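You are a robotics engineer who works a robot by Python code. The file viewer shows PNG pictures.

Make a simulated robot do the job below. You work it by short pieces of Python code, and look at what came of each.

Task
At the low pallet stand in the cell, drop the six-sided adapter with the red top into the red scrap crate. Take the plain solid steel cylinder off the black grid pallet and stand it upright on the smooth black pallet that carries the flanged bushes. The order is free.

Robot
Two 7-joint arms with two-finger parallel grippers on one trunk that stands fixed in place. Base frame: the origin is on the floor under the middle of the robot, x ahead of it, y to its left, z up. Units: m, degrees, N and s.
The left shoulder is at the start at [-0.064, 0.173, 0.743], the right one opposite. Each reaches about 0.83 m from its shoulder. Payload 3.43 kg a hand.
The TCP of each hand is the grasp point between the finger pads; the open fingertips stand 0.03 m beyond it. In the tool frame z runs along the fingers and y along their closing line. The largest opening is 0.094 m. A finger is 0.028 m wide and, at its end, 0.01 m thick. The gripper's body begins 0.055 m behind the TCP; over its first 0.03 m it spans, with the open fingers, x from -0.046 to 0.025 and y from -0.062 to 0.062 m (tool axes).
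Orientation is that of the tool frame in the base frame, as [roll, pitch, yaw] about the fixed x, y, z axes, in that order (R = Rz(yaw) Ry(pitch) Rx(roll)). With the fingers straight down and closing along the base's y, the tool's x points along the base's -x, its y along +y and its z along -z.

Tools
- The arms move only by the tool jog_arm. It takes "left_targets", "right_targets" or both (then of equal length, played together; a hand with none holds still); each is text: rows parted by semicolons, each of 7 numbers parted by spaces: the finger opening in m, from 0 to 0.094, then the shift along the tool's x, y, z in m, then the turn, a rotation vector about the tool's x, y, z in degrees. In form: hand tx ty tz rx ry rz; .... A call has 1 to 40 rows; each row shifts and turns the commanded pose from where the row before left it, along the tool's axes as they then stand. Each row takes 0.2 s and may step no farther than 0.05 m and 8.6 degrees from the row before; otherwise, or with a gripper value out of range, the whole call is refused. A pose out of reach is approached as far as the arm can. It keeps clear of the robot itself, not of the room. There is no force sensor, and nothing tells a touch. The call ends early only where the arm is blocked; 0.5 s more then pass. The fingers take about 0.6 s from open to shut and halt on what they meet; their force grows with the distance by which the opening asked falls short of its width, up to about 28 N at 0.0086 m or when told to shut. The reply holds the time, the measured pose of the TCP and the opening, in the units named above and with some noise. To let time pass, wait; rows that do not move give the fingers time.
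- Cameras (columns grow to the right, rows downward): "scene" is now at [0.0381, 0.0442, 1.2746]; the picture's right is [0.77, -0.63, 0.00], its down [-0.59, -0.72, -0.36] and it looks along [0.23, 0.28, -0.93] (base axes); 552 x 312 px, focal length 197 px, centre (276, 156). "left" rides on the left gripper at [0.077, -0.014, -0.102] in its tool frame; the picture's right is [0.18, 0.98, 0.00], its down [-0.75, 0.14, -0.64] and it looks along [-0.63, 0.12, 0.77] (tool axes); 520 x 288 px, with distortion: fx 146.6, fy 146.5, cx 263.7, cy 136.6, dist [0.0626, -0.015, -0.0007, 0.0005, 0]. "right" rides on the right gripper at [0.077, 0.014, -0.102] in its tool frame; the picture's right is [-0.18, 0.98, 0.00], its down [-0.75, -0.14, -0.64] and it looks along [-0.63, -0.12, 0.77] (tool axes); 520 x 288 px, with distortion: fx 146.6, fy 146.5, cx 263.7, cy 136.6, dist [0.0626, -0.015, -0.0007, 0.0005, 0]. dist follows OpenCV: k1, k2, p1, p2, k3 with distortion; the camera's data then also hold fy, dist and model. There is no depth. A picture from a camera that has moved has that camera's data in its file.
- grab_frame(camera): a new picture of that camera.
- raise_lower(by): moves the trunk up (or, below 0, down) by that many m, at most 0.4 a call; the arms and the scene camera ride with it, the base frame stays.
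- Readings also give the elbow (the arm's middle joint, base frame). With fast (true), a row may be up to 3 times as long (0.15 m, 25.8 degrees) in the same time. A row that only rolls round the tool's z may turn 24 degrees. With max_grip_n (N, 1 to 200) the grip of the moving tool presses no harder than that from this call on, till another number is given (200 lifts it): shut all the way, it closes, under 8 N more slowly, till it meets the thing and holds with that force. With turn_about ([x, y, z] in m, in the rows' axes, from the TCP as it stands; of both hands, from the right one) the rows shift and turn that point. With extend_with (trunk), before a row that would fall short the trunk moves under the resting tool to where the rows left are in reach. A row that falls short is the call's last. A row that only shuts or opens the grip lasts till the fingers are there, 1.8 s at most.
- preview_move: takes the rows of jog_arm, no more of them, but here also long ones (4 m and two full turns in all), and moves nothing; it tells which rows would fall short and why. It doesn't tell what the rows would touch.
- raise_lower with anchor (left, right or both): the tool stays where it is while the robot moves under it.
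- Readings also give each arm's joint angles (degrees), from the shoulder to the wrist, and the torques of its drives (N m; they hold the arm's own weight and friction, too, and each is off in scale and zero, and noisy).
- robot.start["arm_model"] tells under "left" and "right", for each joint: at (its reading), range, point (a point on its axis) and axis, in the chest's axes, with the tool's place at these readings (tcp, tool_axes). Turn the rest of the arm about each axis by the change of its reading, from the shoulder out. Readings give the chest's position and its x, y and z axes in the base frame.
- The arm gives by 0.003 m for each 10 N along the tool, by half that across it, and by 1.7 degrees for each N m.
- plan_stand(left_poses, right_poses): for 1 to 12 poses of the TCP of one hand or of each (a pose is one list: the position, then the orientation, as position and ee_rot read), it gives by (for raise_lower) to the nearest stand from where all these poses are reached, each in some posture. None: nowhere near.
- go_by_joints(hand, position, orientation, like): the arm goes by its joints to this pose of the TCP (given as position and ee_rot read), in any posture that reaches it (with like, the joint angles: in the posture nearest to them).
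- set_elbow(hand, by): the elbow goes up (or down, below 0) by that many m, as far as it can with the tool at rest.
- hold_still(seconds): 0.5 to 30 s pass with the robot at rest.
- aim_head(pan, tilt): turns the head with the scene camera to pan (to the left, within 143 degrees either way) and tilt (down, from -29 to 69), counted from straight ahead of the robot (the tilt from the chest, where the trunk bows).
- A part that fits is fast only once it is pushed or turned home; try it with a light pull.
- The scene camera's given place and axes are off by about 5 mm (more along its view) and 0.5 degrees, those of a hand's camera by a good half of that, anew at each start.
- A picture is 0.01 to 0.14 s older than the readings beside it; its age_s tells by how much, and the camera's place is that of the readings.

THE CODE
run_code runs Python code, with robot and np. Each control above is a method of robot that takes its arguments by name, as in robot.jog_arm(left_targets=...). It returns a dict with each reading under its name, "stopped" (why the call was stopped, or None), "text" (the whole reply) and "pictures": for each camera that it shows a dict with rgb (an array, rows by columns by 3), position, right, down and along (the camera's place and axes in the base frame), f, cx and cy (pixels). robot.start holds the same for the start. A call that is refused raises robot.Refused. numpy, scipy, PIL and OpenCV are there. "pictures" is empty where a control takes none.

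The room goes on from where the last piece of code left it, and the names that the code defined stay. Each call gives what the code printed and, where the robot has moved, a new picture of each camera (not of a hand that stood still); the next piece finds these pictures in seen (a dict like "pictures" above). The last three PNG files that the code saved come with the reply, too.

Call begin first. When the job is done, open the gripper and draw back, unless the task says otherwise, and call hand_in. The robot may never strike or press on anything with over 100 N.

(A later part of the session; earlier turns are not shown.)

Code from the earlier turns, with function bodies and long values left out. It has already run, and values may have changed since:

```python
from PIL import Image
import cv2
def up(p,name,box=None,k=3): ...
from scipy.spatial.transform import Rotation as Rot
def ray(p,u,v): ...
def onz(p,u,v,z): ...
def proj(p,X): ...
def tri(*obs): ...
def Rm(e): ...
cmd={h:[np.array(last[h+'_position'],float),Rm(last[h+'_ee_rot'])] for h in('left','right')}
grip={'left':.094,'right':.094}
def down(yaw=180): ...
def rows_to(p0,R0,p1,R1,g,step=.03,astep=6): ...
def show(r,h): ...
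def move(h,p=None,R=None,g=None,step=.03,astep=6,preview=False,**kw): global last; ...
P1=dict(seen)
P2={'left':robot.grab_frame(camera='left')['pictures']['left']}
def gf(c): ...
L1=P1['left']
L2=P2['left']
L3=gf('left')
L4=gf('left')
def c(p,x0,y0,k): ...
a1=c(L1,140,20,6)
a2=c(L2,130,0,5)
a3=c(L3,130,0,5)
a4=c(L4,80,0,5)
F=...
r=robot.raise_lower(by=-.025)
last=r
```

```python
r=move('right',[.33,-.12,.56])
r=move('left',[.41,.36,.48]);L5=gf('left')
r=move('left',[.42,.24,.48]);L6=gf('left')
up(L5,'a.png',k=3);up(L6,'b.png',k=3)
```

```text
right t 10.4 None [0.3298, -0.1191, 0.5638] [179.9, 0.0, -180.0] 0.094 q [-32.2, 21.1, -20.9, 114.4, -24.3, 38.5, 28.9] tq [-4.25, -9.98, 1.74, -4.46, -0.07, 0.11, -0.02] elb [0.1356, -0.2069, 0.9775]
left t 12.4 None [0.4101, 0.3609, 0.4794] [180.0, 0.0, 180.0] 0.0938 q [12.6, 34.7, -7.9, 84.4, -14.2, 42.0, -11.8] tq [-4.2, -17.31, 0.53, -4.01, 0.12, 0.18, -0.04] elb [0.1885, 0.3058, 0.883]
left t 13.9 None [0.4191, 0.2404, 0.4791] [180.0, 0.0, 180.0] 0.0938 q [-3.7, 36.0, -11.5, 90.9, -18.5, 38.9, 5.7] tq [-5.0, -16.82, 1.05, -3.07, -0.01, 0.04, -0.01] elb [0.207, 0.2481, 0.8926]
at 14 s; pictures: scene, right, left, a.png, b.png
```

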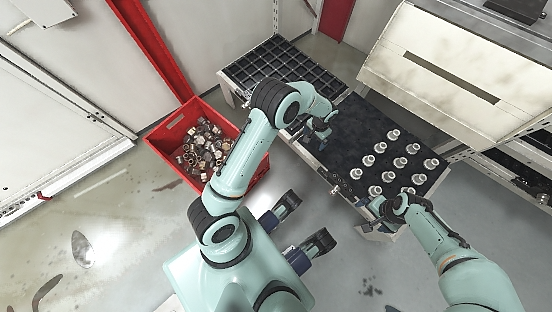

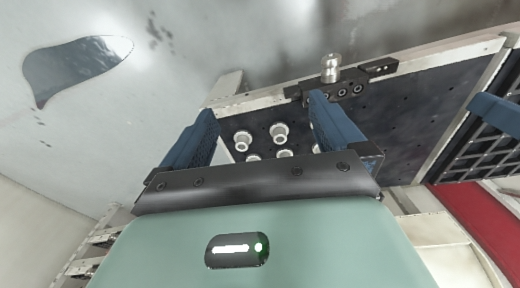

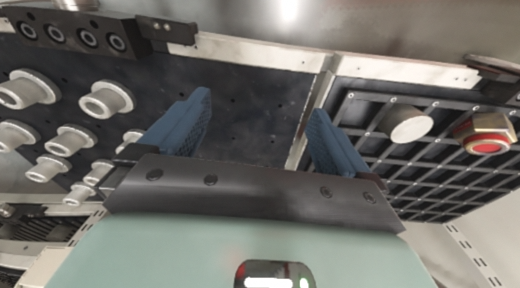

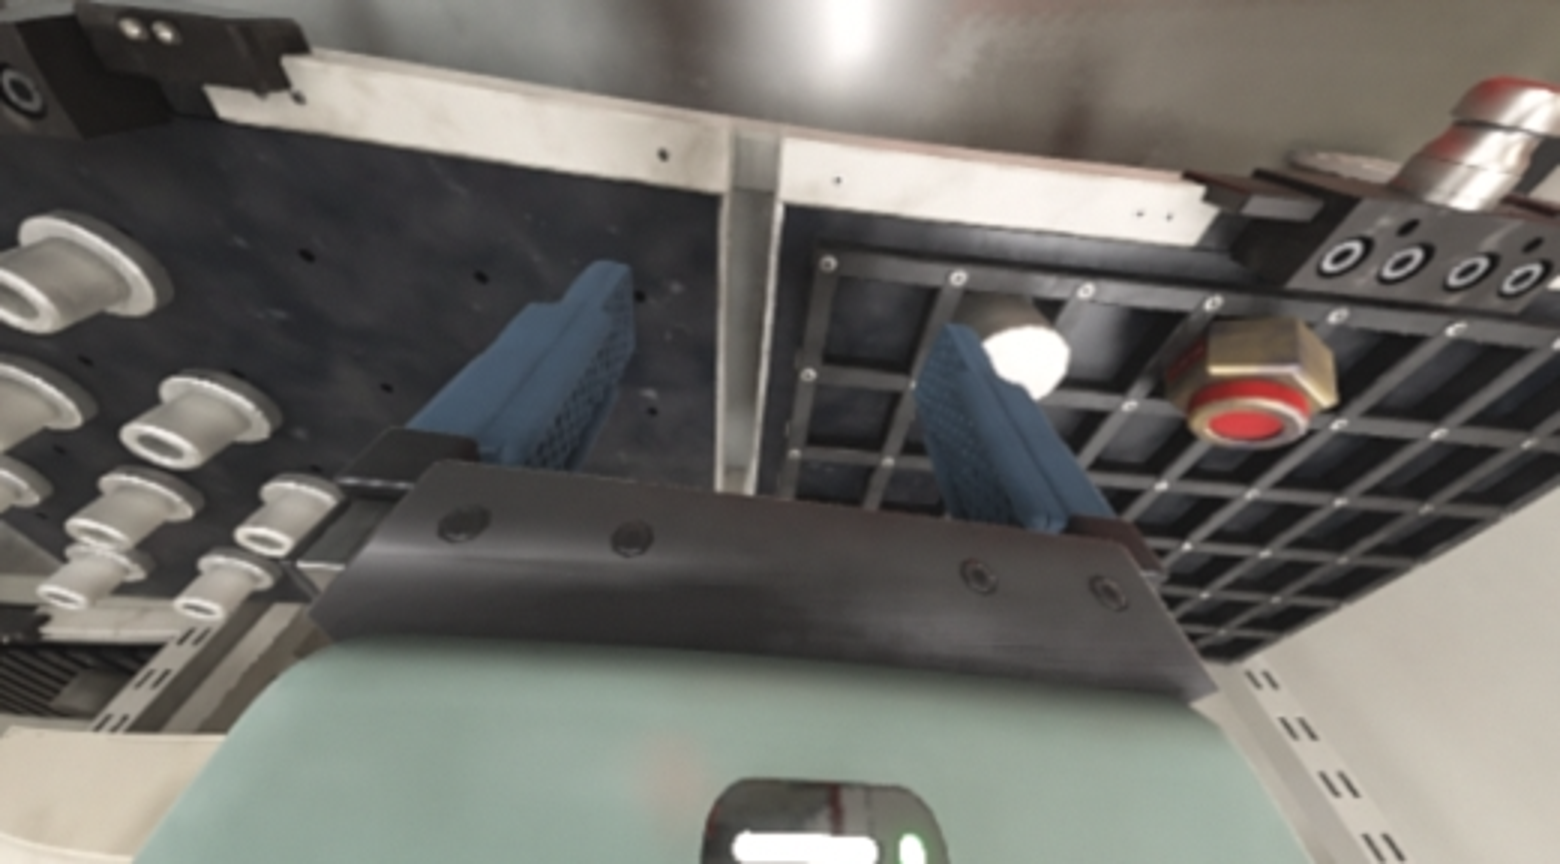

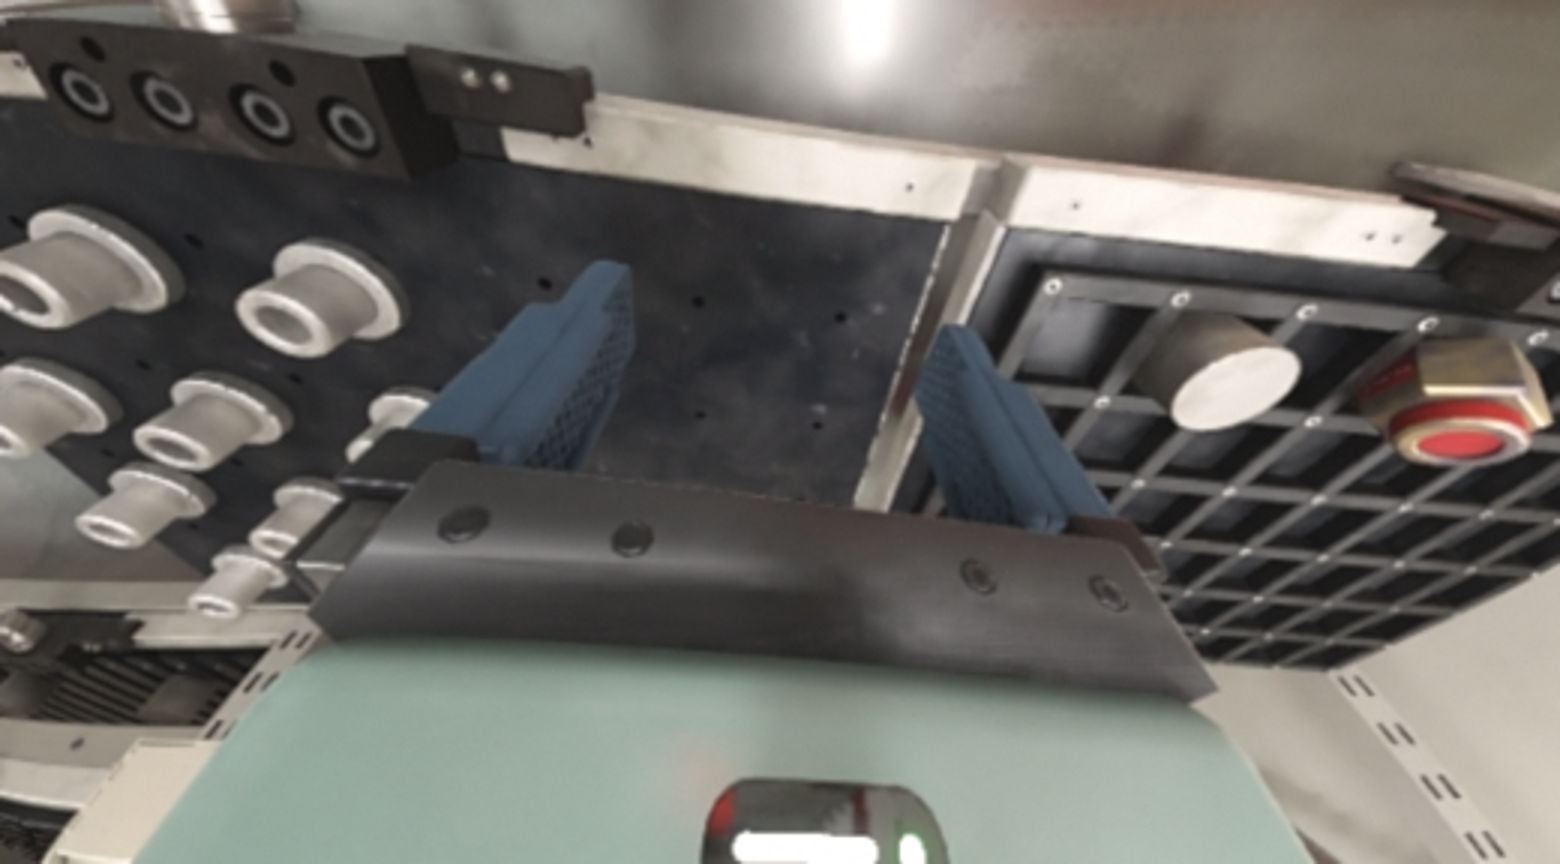

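```python
a5=c(L5,0,0,3);a6=c(L6,0,0,3)
for k,(q5,q6) in {'h1':((307,256),(545,284)),'h2':((481,276),(698,301)),'h3':((641,296),(840,317)),'h4':((652,411),(817,425)),'r0':((828,263),(1052,286)),'r1':((958,277),(1180,299)),'r2':((1086,290),(1306,312)),'frame':((663,154),(910,187)),'frame2':((838,180),(1076,205)),'red':((1245,424),(1462,444))}.items():
    print(k,tri(a5(*q5),a6(*q6)))
print('cyl',tri(a1(518,548),a3(711,571),a6(1235,388)))
from scipy.optimize import least_squares
rim=[a3(*q) for q in [(619,565),(640,515),(700,490),(770,505),(804,560),(785,620),(720,653),(650,630)]]+[a1(*q) for q in [(432,530),(460,486),(510,474),(570,493),(604,550),(585,603),(530,623),(470,603)]]+[a6(*q) for q in [(1171,410),(1200,372),(1265,347),(1299,365),(1275,402),(1205,429)]]+[a4(*q) for q in[(484,480),(510,438),(565,421),(690,520),(680,580)]]
def res(x): return [np.linalg.norm(onz(*o,x[2])[:2]-x[:2])-x[3] for o in rim]
f=least_squares(res,[.446,.489,.378,.025]);print(f.x,np.abs(f.fun).max())
up(L6,'a.png',(330,70,520,180),k=8);up(L5,'b.png',(300,70,490,180),k=8)
```

```text
h1 (array([0.4766, 0.1063, 0.3322]), [0.0007, 0.0007])
h2 (array([0.4698, 0.1935, 0.3324]), [0.0006, 0.0006])
h3 (array([0.4651, 0.2809, 0.331 ]), [0.0003, 0.0003])
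h4 (array([0.5534, 0.2862, 0.3338]), [0.0004, 0.0004])
r0 (array([0.4169, 0.3833, 0.3517]), [0.0003, 0.0003])
r1 (array([0.4121, 0.4531, 0.3523]), [0.0004, 0.0004])
r2 (array([0.4074, 0.5227, 0.3529]), [0.0004, 0.0004])
frame (array([0.3868, 0.2957, 0.3361]), [0.0005, 0.0005])
frame2 (array([0.381 , 0.3806, 0.3372]), [0.0, 0.0])
red (array([0.4464, 0.6119, 0.3992]), [0.0001, 0.0001])
cyl (array([0.444 , 0.4889, 0.3823]), [0.0007, 0.0008, 0.0003])
[0.445614   0.48925436 0.3826812  0.02795499] 0.002464257389787488
at 14 s; pictures: a.png, b.png
```

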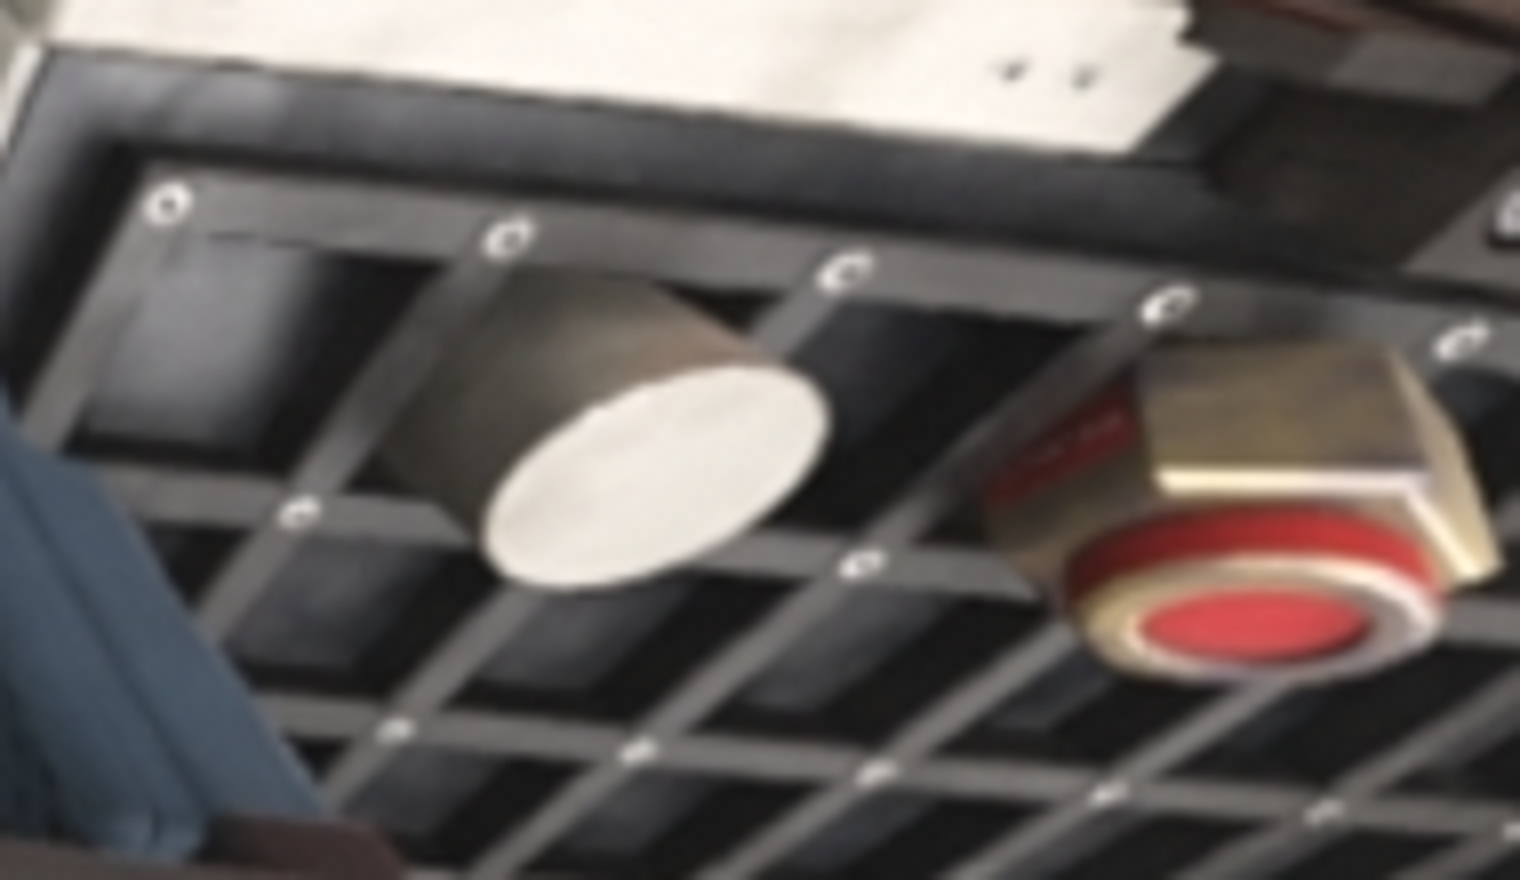

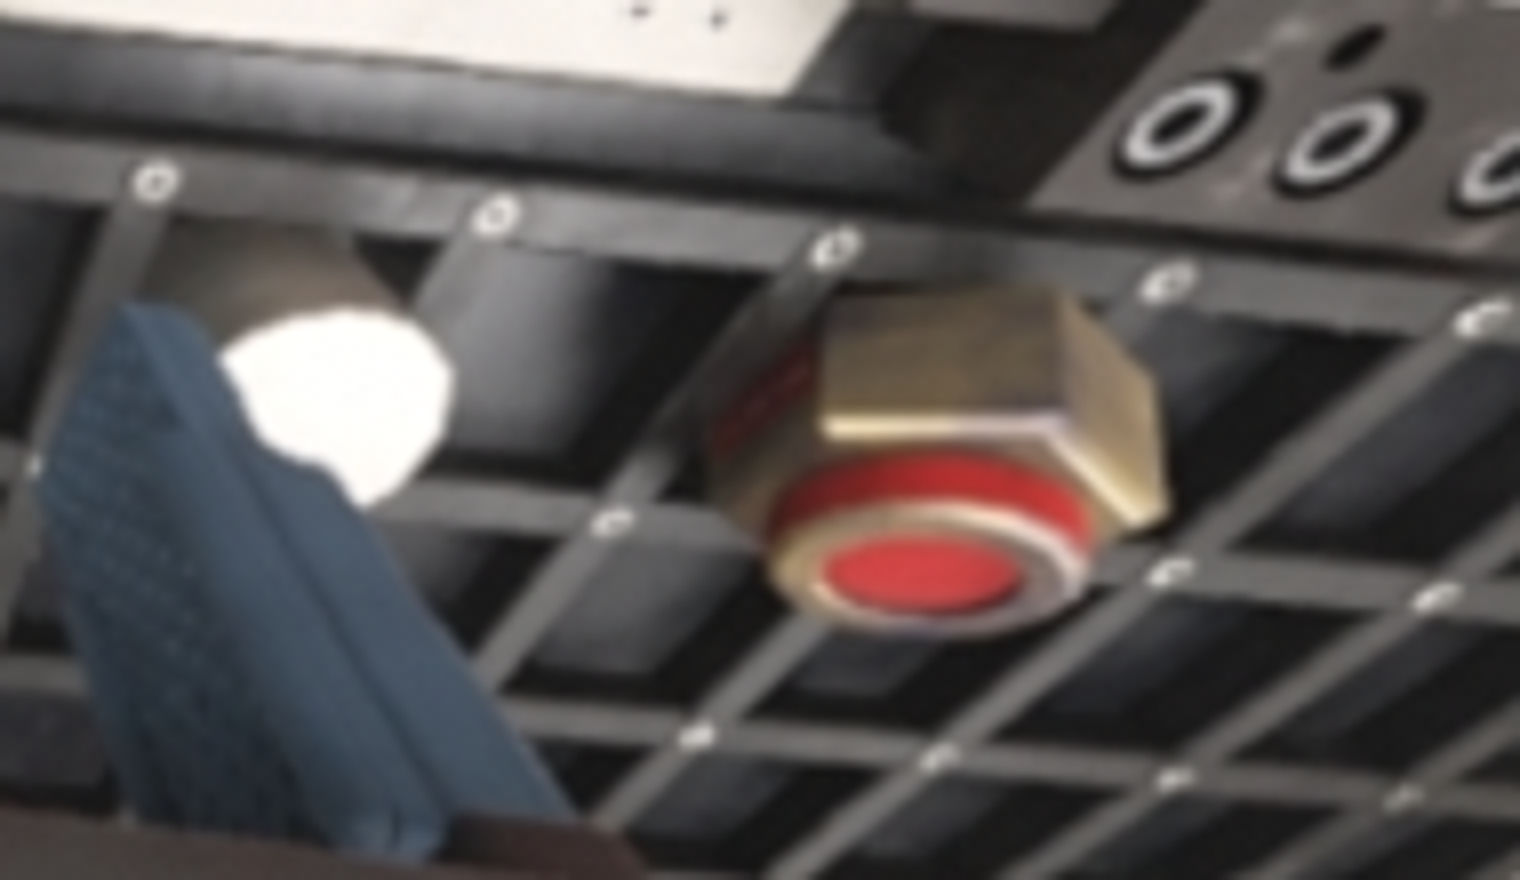

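```python
r=move('left',[.43,.47,.46])
r=move('left',[.4455,.489,.425],step=.02);L7=gf('left')
def overlay(p,pts,name,box,k=6):
    im=Image.fromarray(p['rgb']).crop(box);im=im.resize((im.width*k,im.height*k),Image.BICUBIC);a=np.array(im)
    for X in pts:
        u,v=proj(p,X);cv2.circle(a,(int((u-box[0]+.5)*k),int((v-box[1]+.5)*k)),3,(0,255,0),-1)
    Image.fromarray(a).save(name)
def circ(x,y,z,r,n=24): return [[x+r*np.cos(t),y+r*np.sin(t),z] for t in np.linspace(0,2*np.pi,n,endpoint=False)]
overlay(L7,circ(.4455,.489,.3827,.0275),'a.png',(150,30,400,180))
```

```text
left t 16.0 None [0.4271, 0.4707, 0.4595] [-179.9, 0.0, 180.0] 0.0938 q [26.1, 45.9, -3.8, 58.9, -9.3, 53.6, -26.7] tq [-3.51, -20.5, -0.2, -4.11, -0.09, 0.02, -0.01] elb [0.197, 0.35, 0.8148]
left t 17.0 None [0.4431, 0.488, 0.4252] [-179.9, -0.1, 180.0] 0.0938 q [28.1, 56.3, -3.2, 43.1, -8.5, 58.7, -28.8] tq [-3.14, -21.03, -0.05, -4.91, 0.0, 0.05, -0.05] elb [0.2125, 0.3529, 0.7546]
at 17 s; pictures: scene, left, a.png
```

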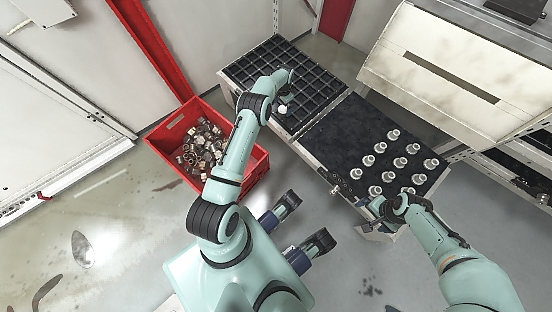

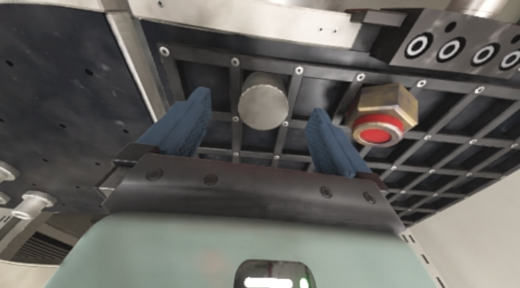

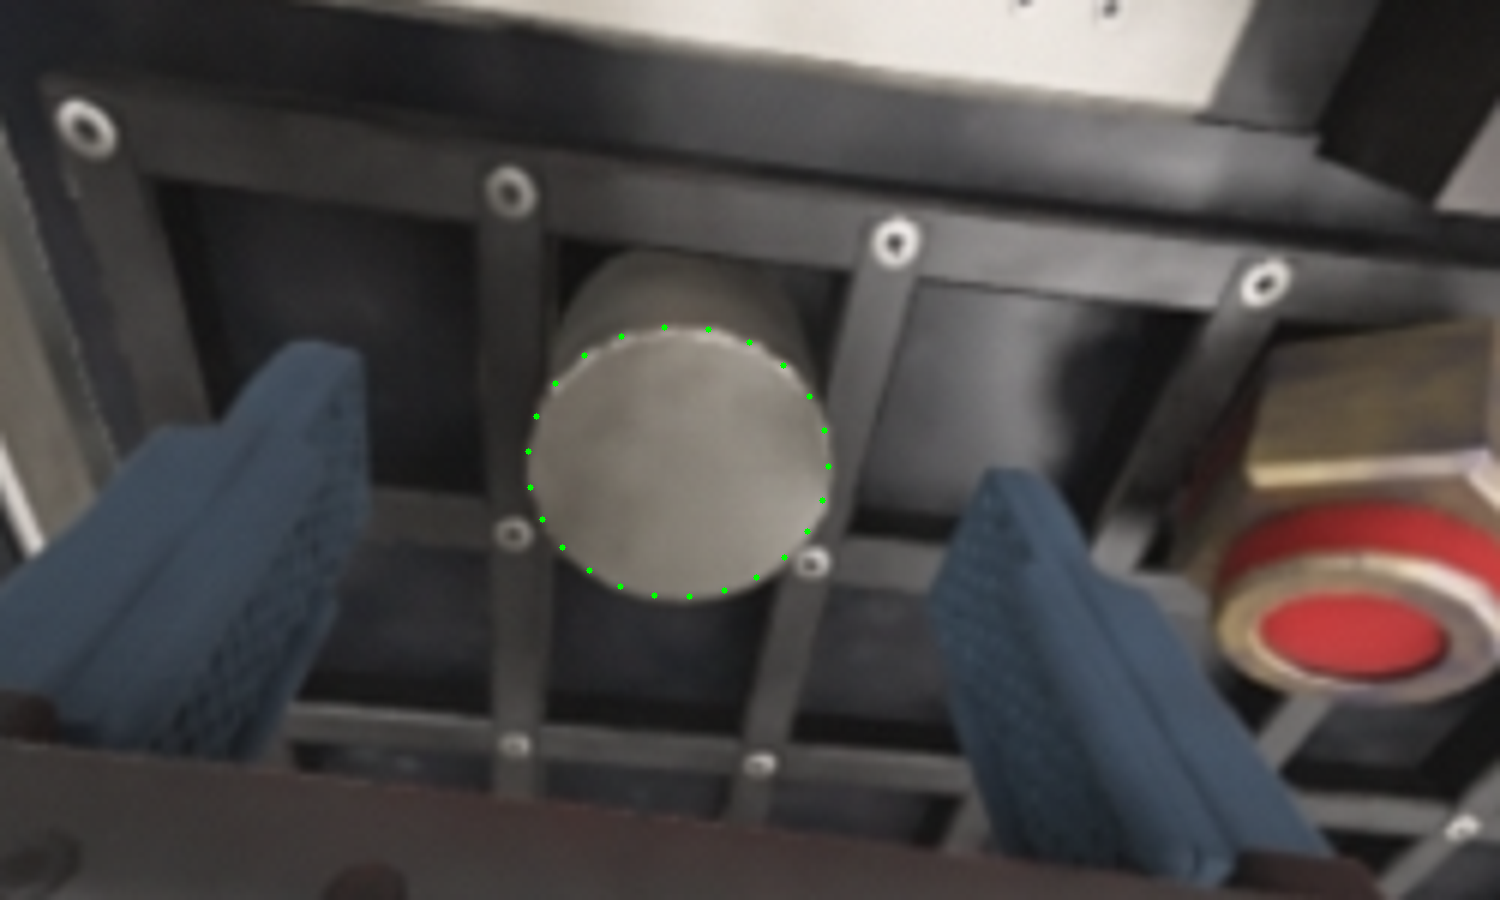

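```python
def sync(h): cmd[h]=[np.array(last[h+'_position'],float),Rm(last[h+'_ee_rot'])]
def toolpts(h,pts): return np.array(last[h+'_position'])+Rm(last[h+'_ee_rot']).apply(pts)
sync('left')
r=move('left',[.446,.489,.388],down(),g=.085,step=.01);L8=gf('left')
w=last['left_gripper_width']/2
overlay(L8,circ(.4455,.489,.3827,.0275)+list(toolpts('left',[[x,s*w,.03] for x in(-.014,0,.014) for s in(-1,1)])),'a.png',(150,30,400,180))
```

```text
left t 18.2 None [0.4457, 0.4891, 0.3873] [179.8, 0.1, 179.9] 0.085 q [28.9, 63.3, -3.1, 35.8, -8.4, 58.7, -29.3] tq [-3.25, -21.25, -0.03, -4.66, -0.03, 0.03, 0.0] elb [0.2081, 0.3509, 0.7146]
at 18 s; pictures: scene, left, a.png
```

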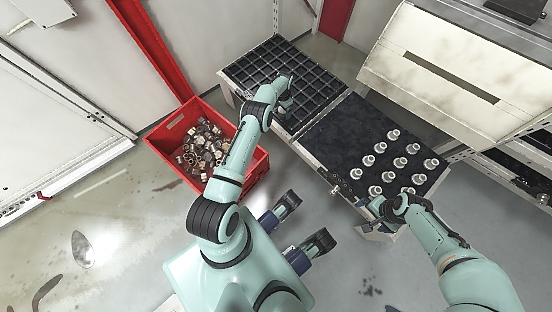

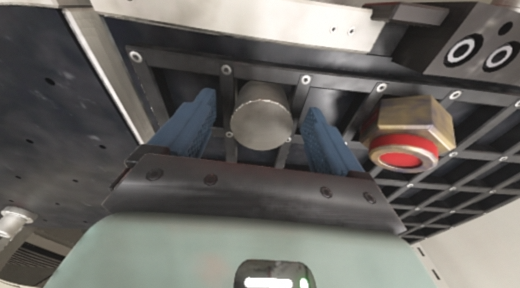

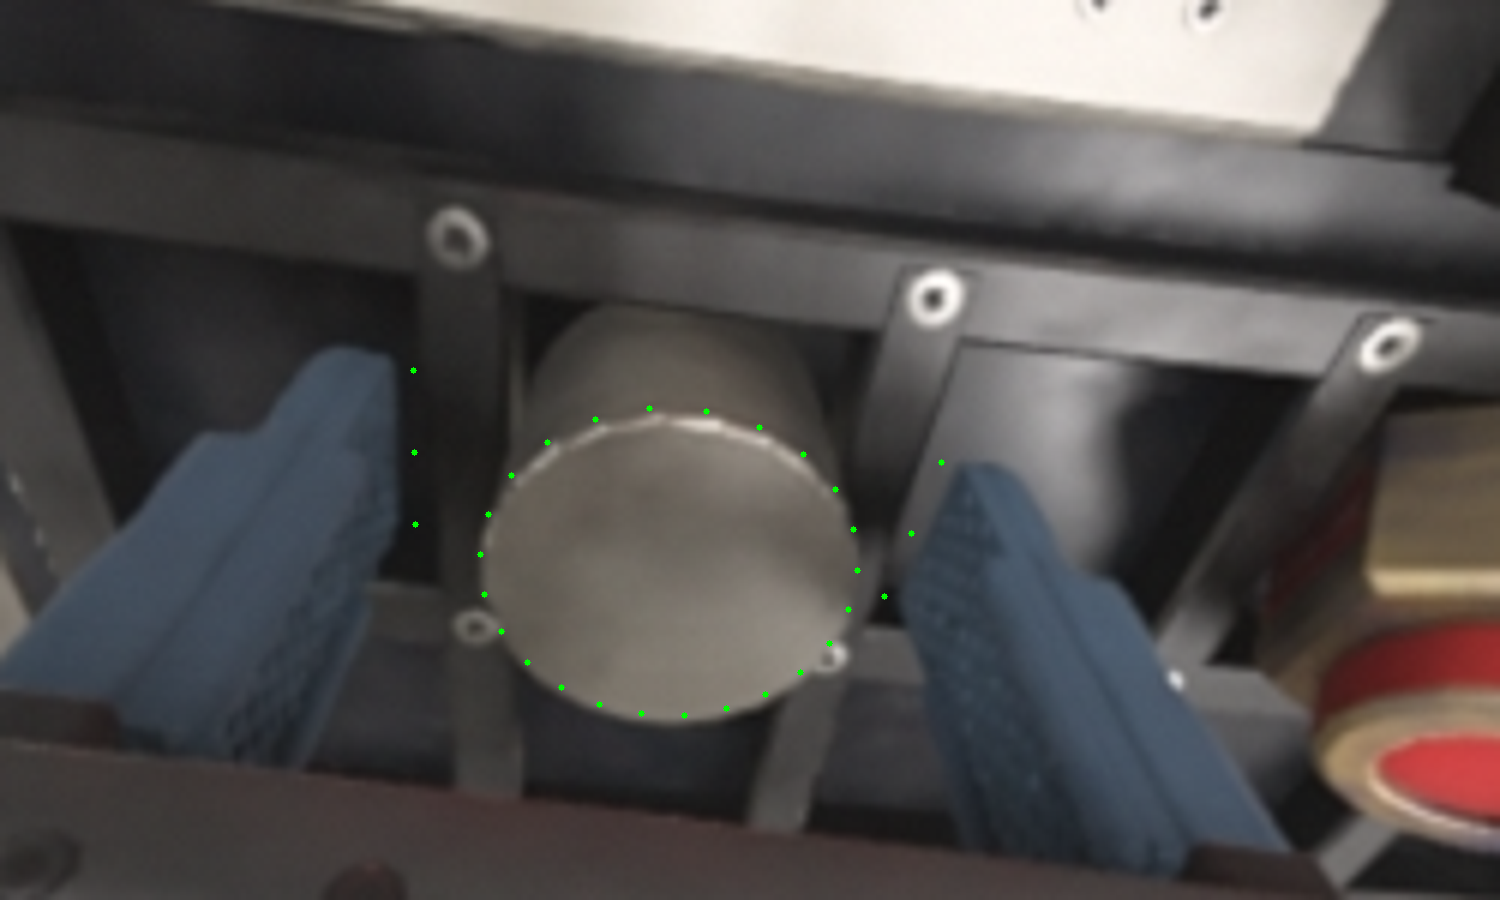

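```python
r=move('left',[.4465,.489,.3865],g=.07,step=.01)
r=move('left',g=0.0)
r=robot.hold_still(seconds=.5);last=r;show(r,'left')
L9=gf('left');zg=last['left_position'][2]
r=move('left',[.4465,.489,.402],step=.004);L10=gf('left')
up(L9,'a.png',(150,30,400,180),k=5);up(L10,'b.png',(150,30,400,180),k=5)
```

```text
left t 18.9 None [0.447, 0.4897, 0.3868] [179.8, 0.1, 179.9] 0.0698 q [28.8, 63.6, -3.1, 35.3, -8.4, 58.8, -29.2] tq [-3.73, -21.07, -0.5, -4.29, -0.01, 0.1, -0.03] elb [0.211, 0.3515, 0.7155]
left t 19.9 None [0.4473, 0.4924, 0.386] [179.8, 0.1, 179.9] 0.0557 q [29.0, 63.8, -3.0, 34.7, -8.3, 59.2, -29.4] tq [-4.99, -20.97, 0.82, -5.54, 0.4, -0.08, -0.04] elb [0.2089, 0.3505, 0.7133]
left t 20.4 None [0.4473, 0.4924, 0.386] [179.8, 0.1, 179.9] 0.0557 q [29.0, 63.9, -3.0, 34.7, -8.3, 59.2, -29.4] tq [-4.96, -21.56, 0.83, -5.21, 0.44, 0.01, -0.02] elb [0.2089, 0.3505, 0.7133]
left t 21.7 None [0.4457, 0.4919, 0.3962] [179.3, -0.2, -180.0] 0.0557 q [28.4, 61.6, -3.5, 37.6, -8.7, 58.6, -28.7] tq [-7.32, -26.7, 1.16, -6.43, 0.73, 0.62, 0.0] elb [0.2123, 0.3506, 0.7252]
at 22 s; pictures: scene, left, a.png, b.png
```

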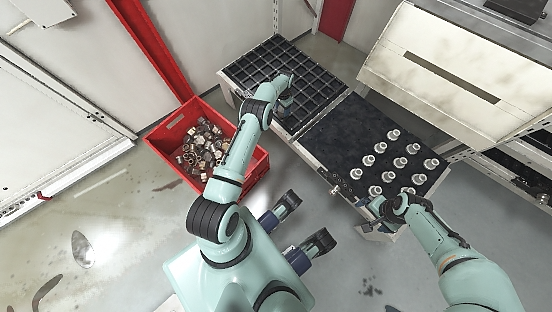

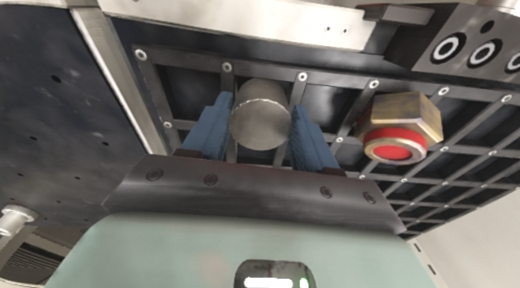

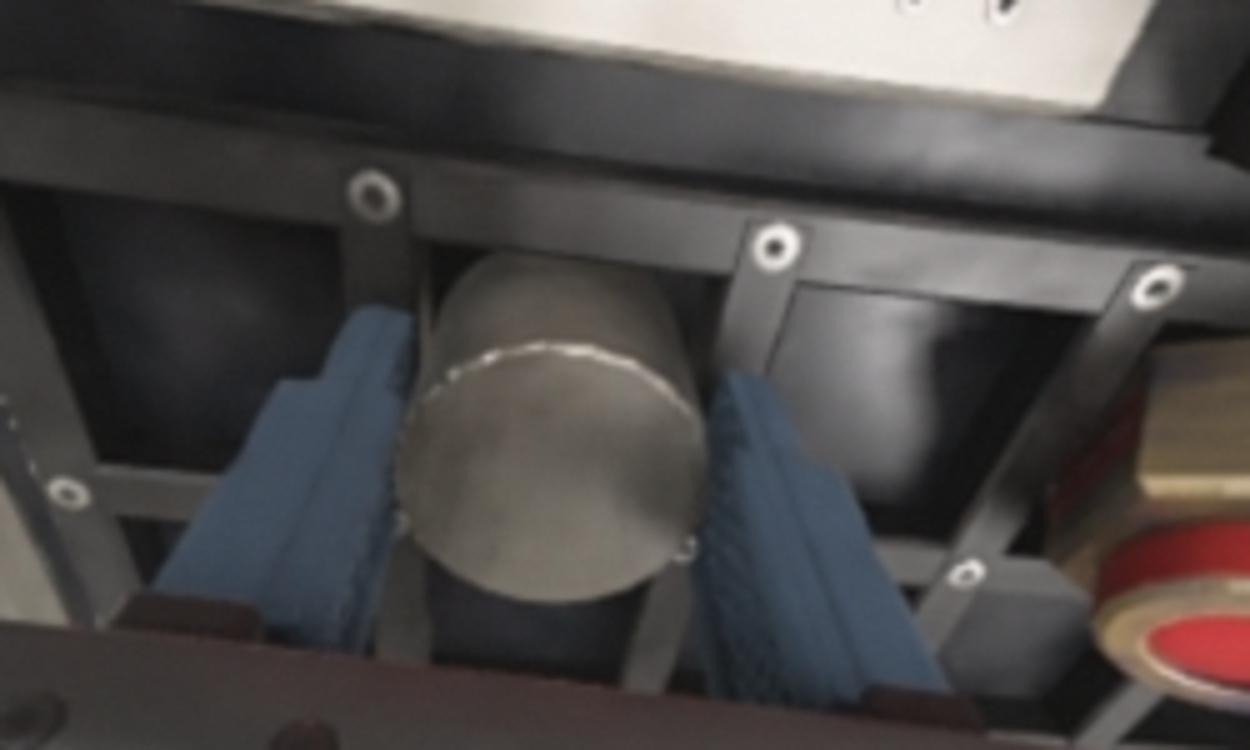

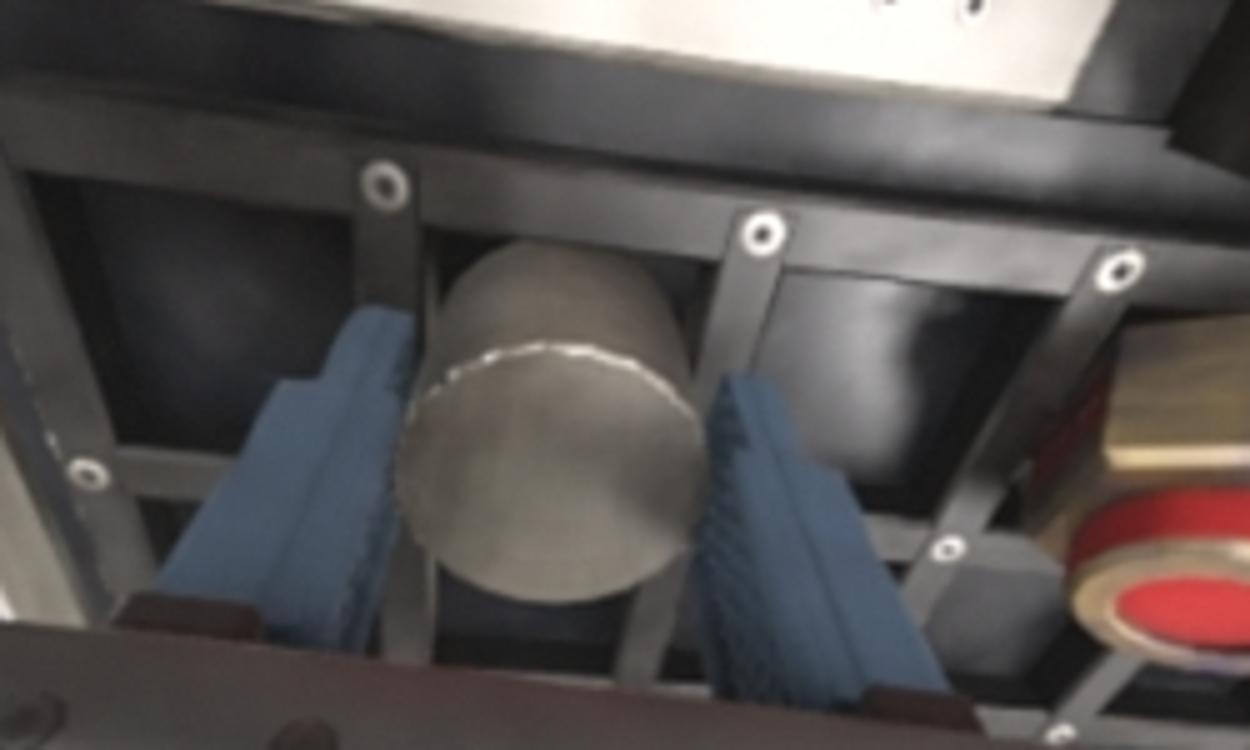

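```python
def rel(h,d,g=None,step=.01,**kw):
    global last
    R=Rm(last[h+'_ee_rot']);g=grip[h] if g is None else g
    rows=rows_to(np.zeros(3),R,np.array(d,float),R,g,step)
    r=robot.jog_arm(**{h+'_targets':';'.join(rows)},**kw);last=r;grip[h]=g;sync(h);show(r,h);return r
r=rel('left',[0,.002,.012],step=.004)
r=rel('left',[0,0,.045],step=.008);L11=gf('left')
up(L11,'a.png',(150,30,400,180),k=5)
```

```text
left t 23.0 None [0.448, 0.4933, 0.4112] [179.8, 0.1, -180.0] 0.0557 q [28.4, 59.8, -3.2, 38.5, -8.4, 59.6, -29.1] tq [-3.75, -27.12, 0.05, -6.74, -0.01, -0.01, -0.03] elb [0.2081, 0.3546, 0.7361]
left t 24.5 None [0.4473, 0.4926, 0.4581] [179.8, 0.1, -180.0] 0.0557 q [27.4, 52.9, -3.4, 43.7, -8.6, 61.4, -28.7] tq [-3.99, -27.22, 0.16, -7.08, 0.0, 0.15, -0.07] elb [0.2041, 0.3522, 0.7758]
at 25 s; pictures: scene, left, a.png
```

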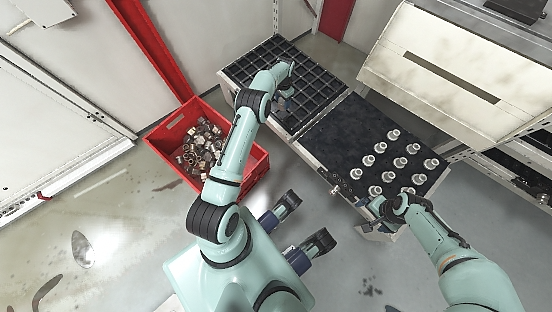

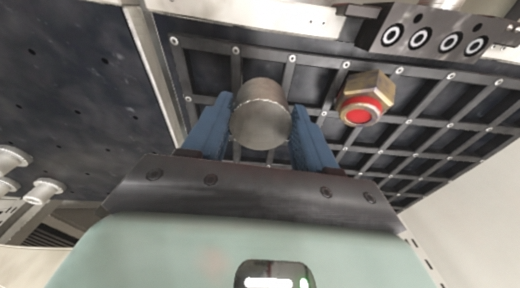

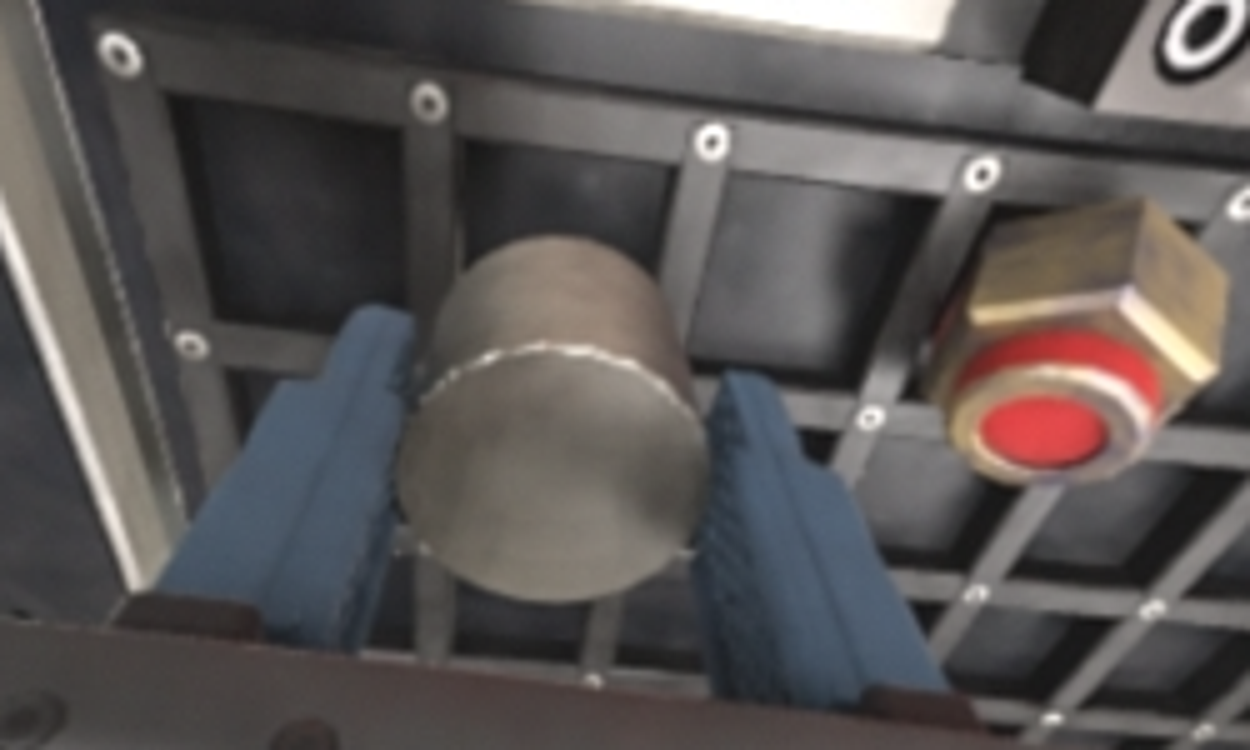

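```python
a11=c(L11,150,30,5)
tcp=np.array(last['left_position'])
top=[a11(*q) for q in[(398,470),(430,392),(490,355),(555,345),(640,365),(700,430),(708,480),(660,570),(555,603),(450,570)]]
f=least_squares(lambda x:[np.linalg.norm(onz(*o,x[2])[:2]-x[:2])-.028 for o in top],tcp);print(f.x,f.x-tcp)
bot=[a11(*q) for q in[(470,266),(510,243),(560,235),(610,246),(650,270)]]
f2=least_squares(lambda x:[np.linalg.norm(onz(*o,x[0])[:2]-f.x[:2])-.028 for o in bot],[tcp[2]-.05]);print(f2.x,f.x[2]-f2.x,f2.x-tcp[2],f2.fun)
r=move('left',[.51,.235,.458],down(),step=.02)
r=move('left',[.51,.235,.405],down(),step=.01);L12=gf('left')
up(L12,'a.png',k=3)
```

```text
[0.44729265 0.49083039 0.45465061] [-7.34839353e-06 -1.76961423e-03 -3.44938648e-03]
[0.40305914] [0.05159148] [-0.05504086] [ 3.71872736e-05 -2.42957324e-04 -2.50018659e-04 -1.85042747e-05
  8.13316605e-04]
left t 27.8 None [0.5103, 0.2351, 0.4583] [179.7, 0.1, -180.0] 0.0557 q [-1.2, 53.2, -9.1, 57.8, -14.3, 54.4, 1.1] tq [-8.09, -24.41, 1.01, -6.96, 0.0, 0.0, 0.02] elb [0.2508, 0.2319, 0.8088]
left t 29.5 None [0.5104, 0.2349, 0.4053] [179.8, 0.1, -180.0] 0.0557 q [0.9, 59.9, -8.9, 54.0, -14.0, 51.1, 0.7] tq [-7.56, -25.07, 0.68, -6.26, -0.03, 0.01, 0.0] elb [0.2553, 0.2297, 0.7696]
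at 29 s; pictures: scene, left, a.png
```

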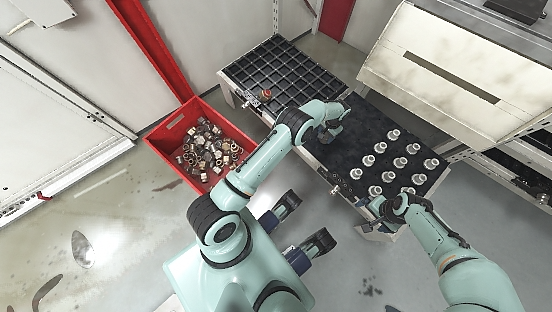

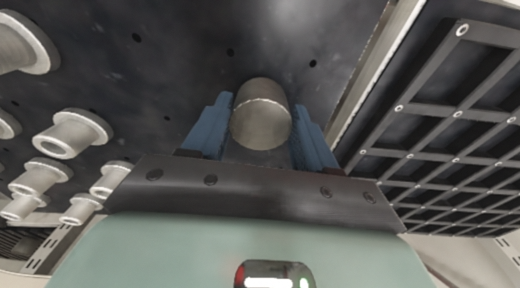

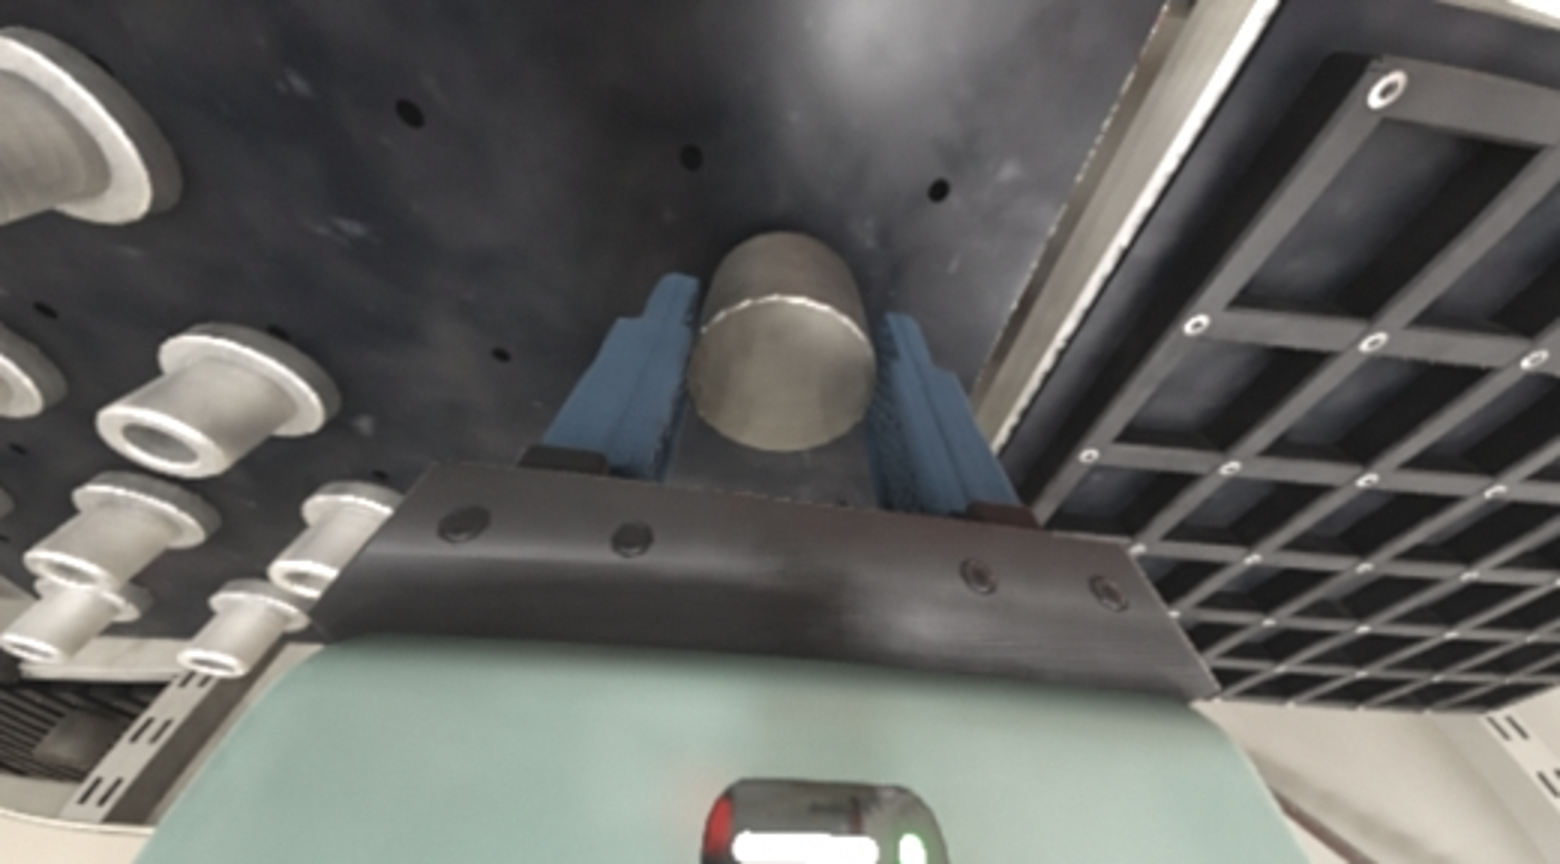

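```python
r=rel('left',[0,0,-.012],step=.004)
for i in range(5):
    r=rel('left',[0,0,-.002])
    if r['left_joint torques'][1]>-20.5: break
```

```text
left t 30.6 None [0.5085, 0.234, 0.3933] [179.8, 0.1, -180.0] 0.0557 q [1.3, 61.6, -8.8, 52.8, -14.0, 50.5, 0.6] tq [-8.05, -24.76, 0.83, -6.77, -0.03, 0.04, -0.04] elb [0.2587, 0.2263, 0.7623]
left t 31.3 None [0.5104, 0.2334, 0.3916] [179.8, 0.1, -180.0] 0.0557 q [1.4, 62.0, -8.8, 52.3, -13.9, 50.6, 0.6] tq [-8.23, -24.49, 0.62, -6.37, -0.02, 0.0, 0.01] elb [0.2569, 0.2291, 0.7595]
left t 31.7 None [0.5102, 0.2336, 0.3916] [179.8, 0.1, -180.0] 0.0557 q [1.4, 62.0, -8.8, 52.4, -13.9, 50.6, 0.5] tq [-7.99, -24.29, 0.47, -6.36, -0.01, -0.05, 0.01] elb [0.2569, 0.2291, 0.7595]
left t 32.2 None [0.5091, 0.2342, 0.3887] [179.8, 0.1, -180.0] 0.0557 q [1.5, 62.4, -8.8, 52.2, -13.9, 50.4, 0.5] tq [-7.57, -24.37, 0.77, -6.55, -0.05, 0.01, -0.02] elb [0.256, 0.2244, 0.7573]
left t 32.7 None [0.5102, 0.2344, 0.3862] [179.8, 0.1, -180.0] 0.0557 q [1.6, 62.8, -8.7, 51.7, -13.9, 50.4, 0.5] tq [-7.55, -24.57, 0.42, -5.74, 0.02, 0.03, 0.0] elb [0.2578, 0.2257, 0.7556]
left t 33.1 None [0.5111, 0.2348, 0.3867] [179.8, 0.2, -180.0] 0.0557 q [1.7, 62.9, -8.7, 51.3, -13.9, 50.6, 0.4] tq [-6.88, -23.06, 0.01, -5.6, -0.19, -0.21, 0.06] elb [0.2575, 0.2263, 0.7549]
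at 33 s; pictures: scene, left
```

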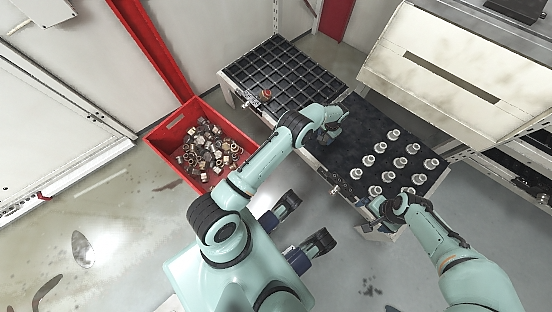

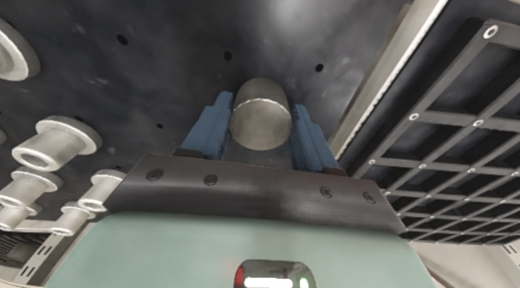

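```python
r=rel('left',[0,0,-.002])
for g in (.052,.058,.066,.085):
    r=rel('left',[0,0,0],g=g)
r=rel('left',[0,0,.085],step=.015);L13=gf('left')
up(L13,'a.png',k=3)
```

```text
left t 33.5 None [0.5111, 0.2349, 0.3867] [179.8, 0.2, -180.0] 0.0557 q [1.7, 62.9, -8.7, 51.3, -13.8, 50.5, 0.4] tq [-5.64, -20.3, -0.57, -4.56, -0.26, 0.34, 0.05] elb [0.2575, 0.2263, 0.7549]
left t 34.1 None [0.5111, 0.2349, 0.3867] [179.8, 0.2, -179.9] 0.056 q [1.7, 62.9, -8.7, 51.3, -13.8, 50.5, 0.3] tq [-4.47, -18.99, -0.98, -3.49, -0.36, 0.1, 0.01] elb [0.2577, 0.2234, 0.7547]
left t 35.1 None [0.5109, 0.2348, 0.3821] [179.8, 0.1, -179.9] 0.0579 q [1.8, 63.4, -8.7, 51.1, -13.9, 50.2, 0.4] tq [-6.05, -19.77, 0.26, -4.22, 0.03, 0.19, -0.03] elb [0.2588, 0.2259, 0.7521]
left t 35.7 None [0.5108, 0.2349, 0.3821] [179.8, 0.1, -179.9] 0.0657 q [1.8, 63.4, -8.7, 51.1, -13.9, 50.3, 0.4] tq [-6.7, -19.9, 0.34, -4.06, -0.06, 0.11, -0.01] elb [0.2588, 0.2259, 0.7521]
left t 36.3 None [0.5108, 0.2349, 0.3821] [179.8, 0.1, -179.9] 0.0848 q [1.8, 63.4, -8.7, 51.1, -13.9, 50.3, 0.4] tq [-6.54, -20.25, 0.38, -4.11, -0.03, 0.15, -0.01] elb [0.2588, 0.2259, 0.7521]
left t 38.1 None [0.5092, 0.2353, 0.4681] [179.8, 0.1, -179.9] 0.0848 q [-1.6, 51.9, -9.2, 58.8, -14.2, 54.7, 1.1] tq [-6.44, -18.99, 0.22, -4.48, 0.04, 0.15, -0.01] elb [0.2448, 0.2293, 0.8179]
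at 38 s; pictures: scene, left, a.png
```

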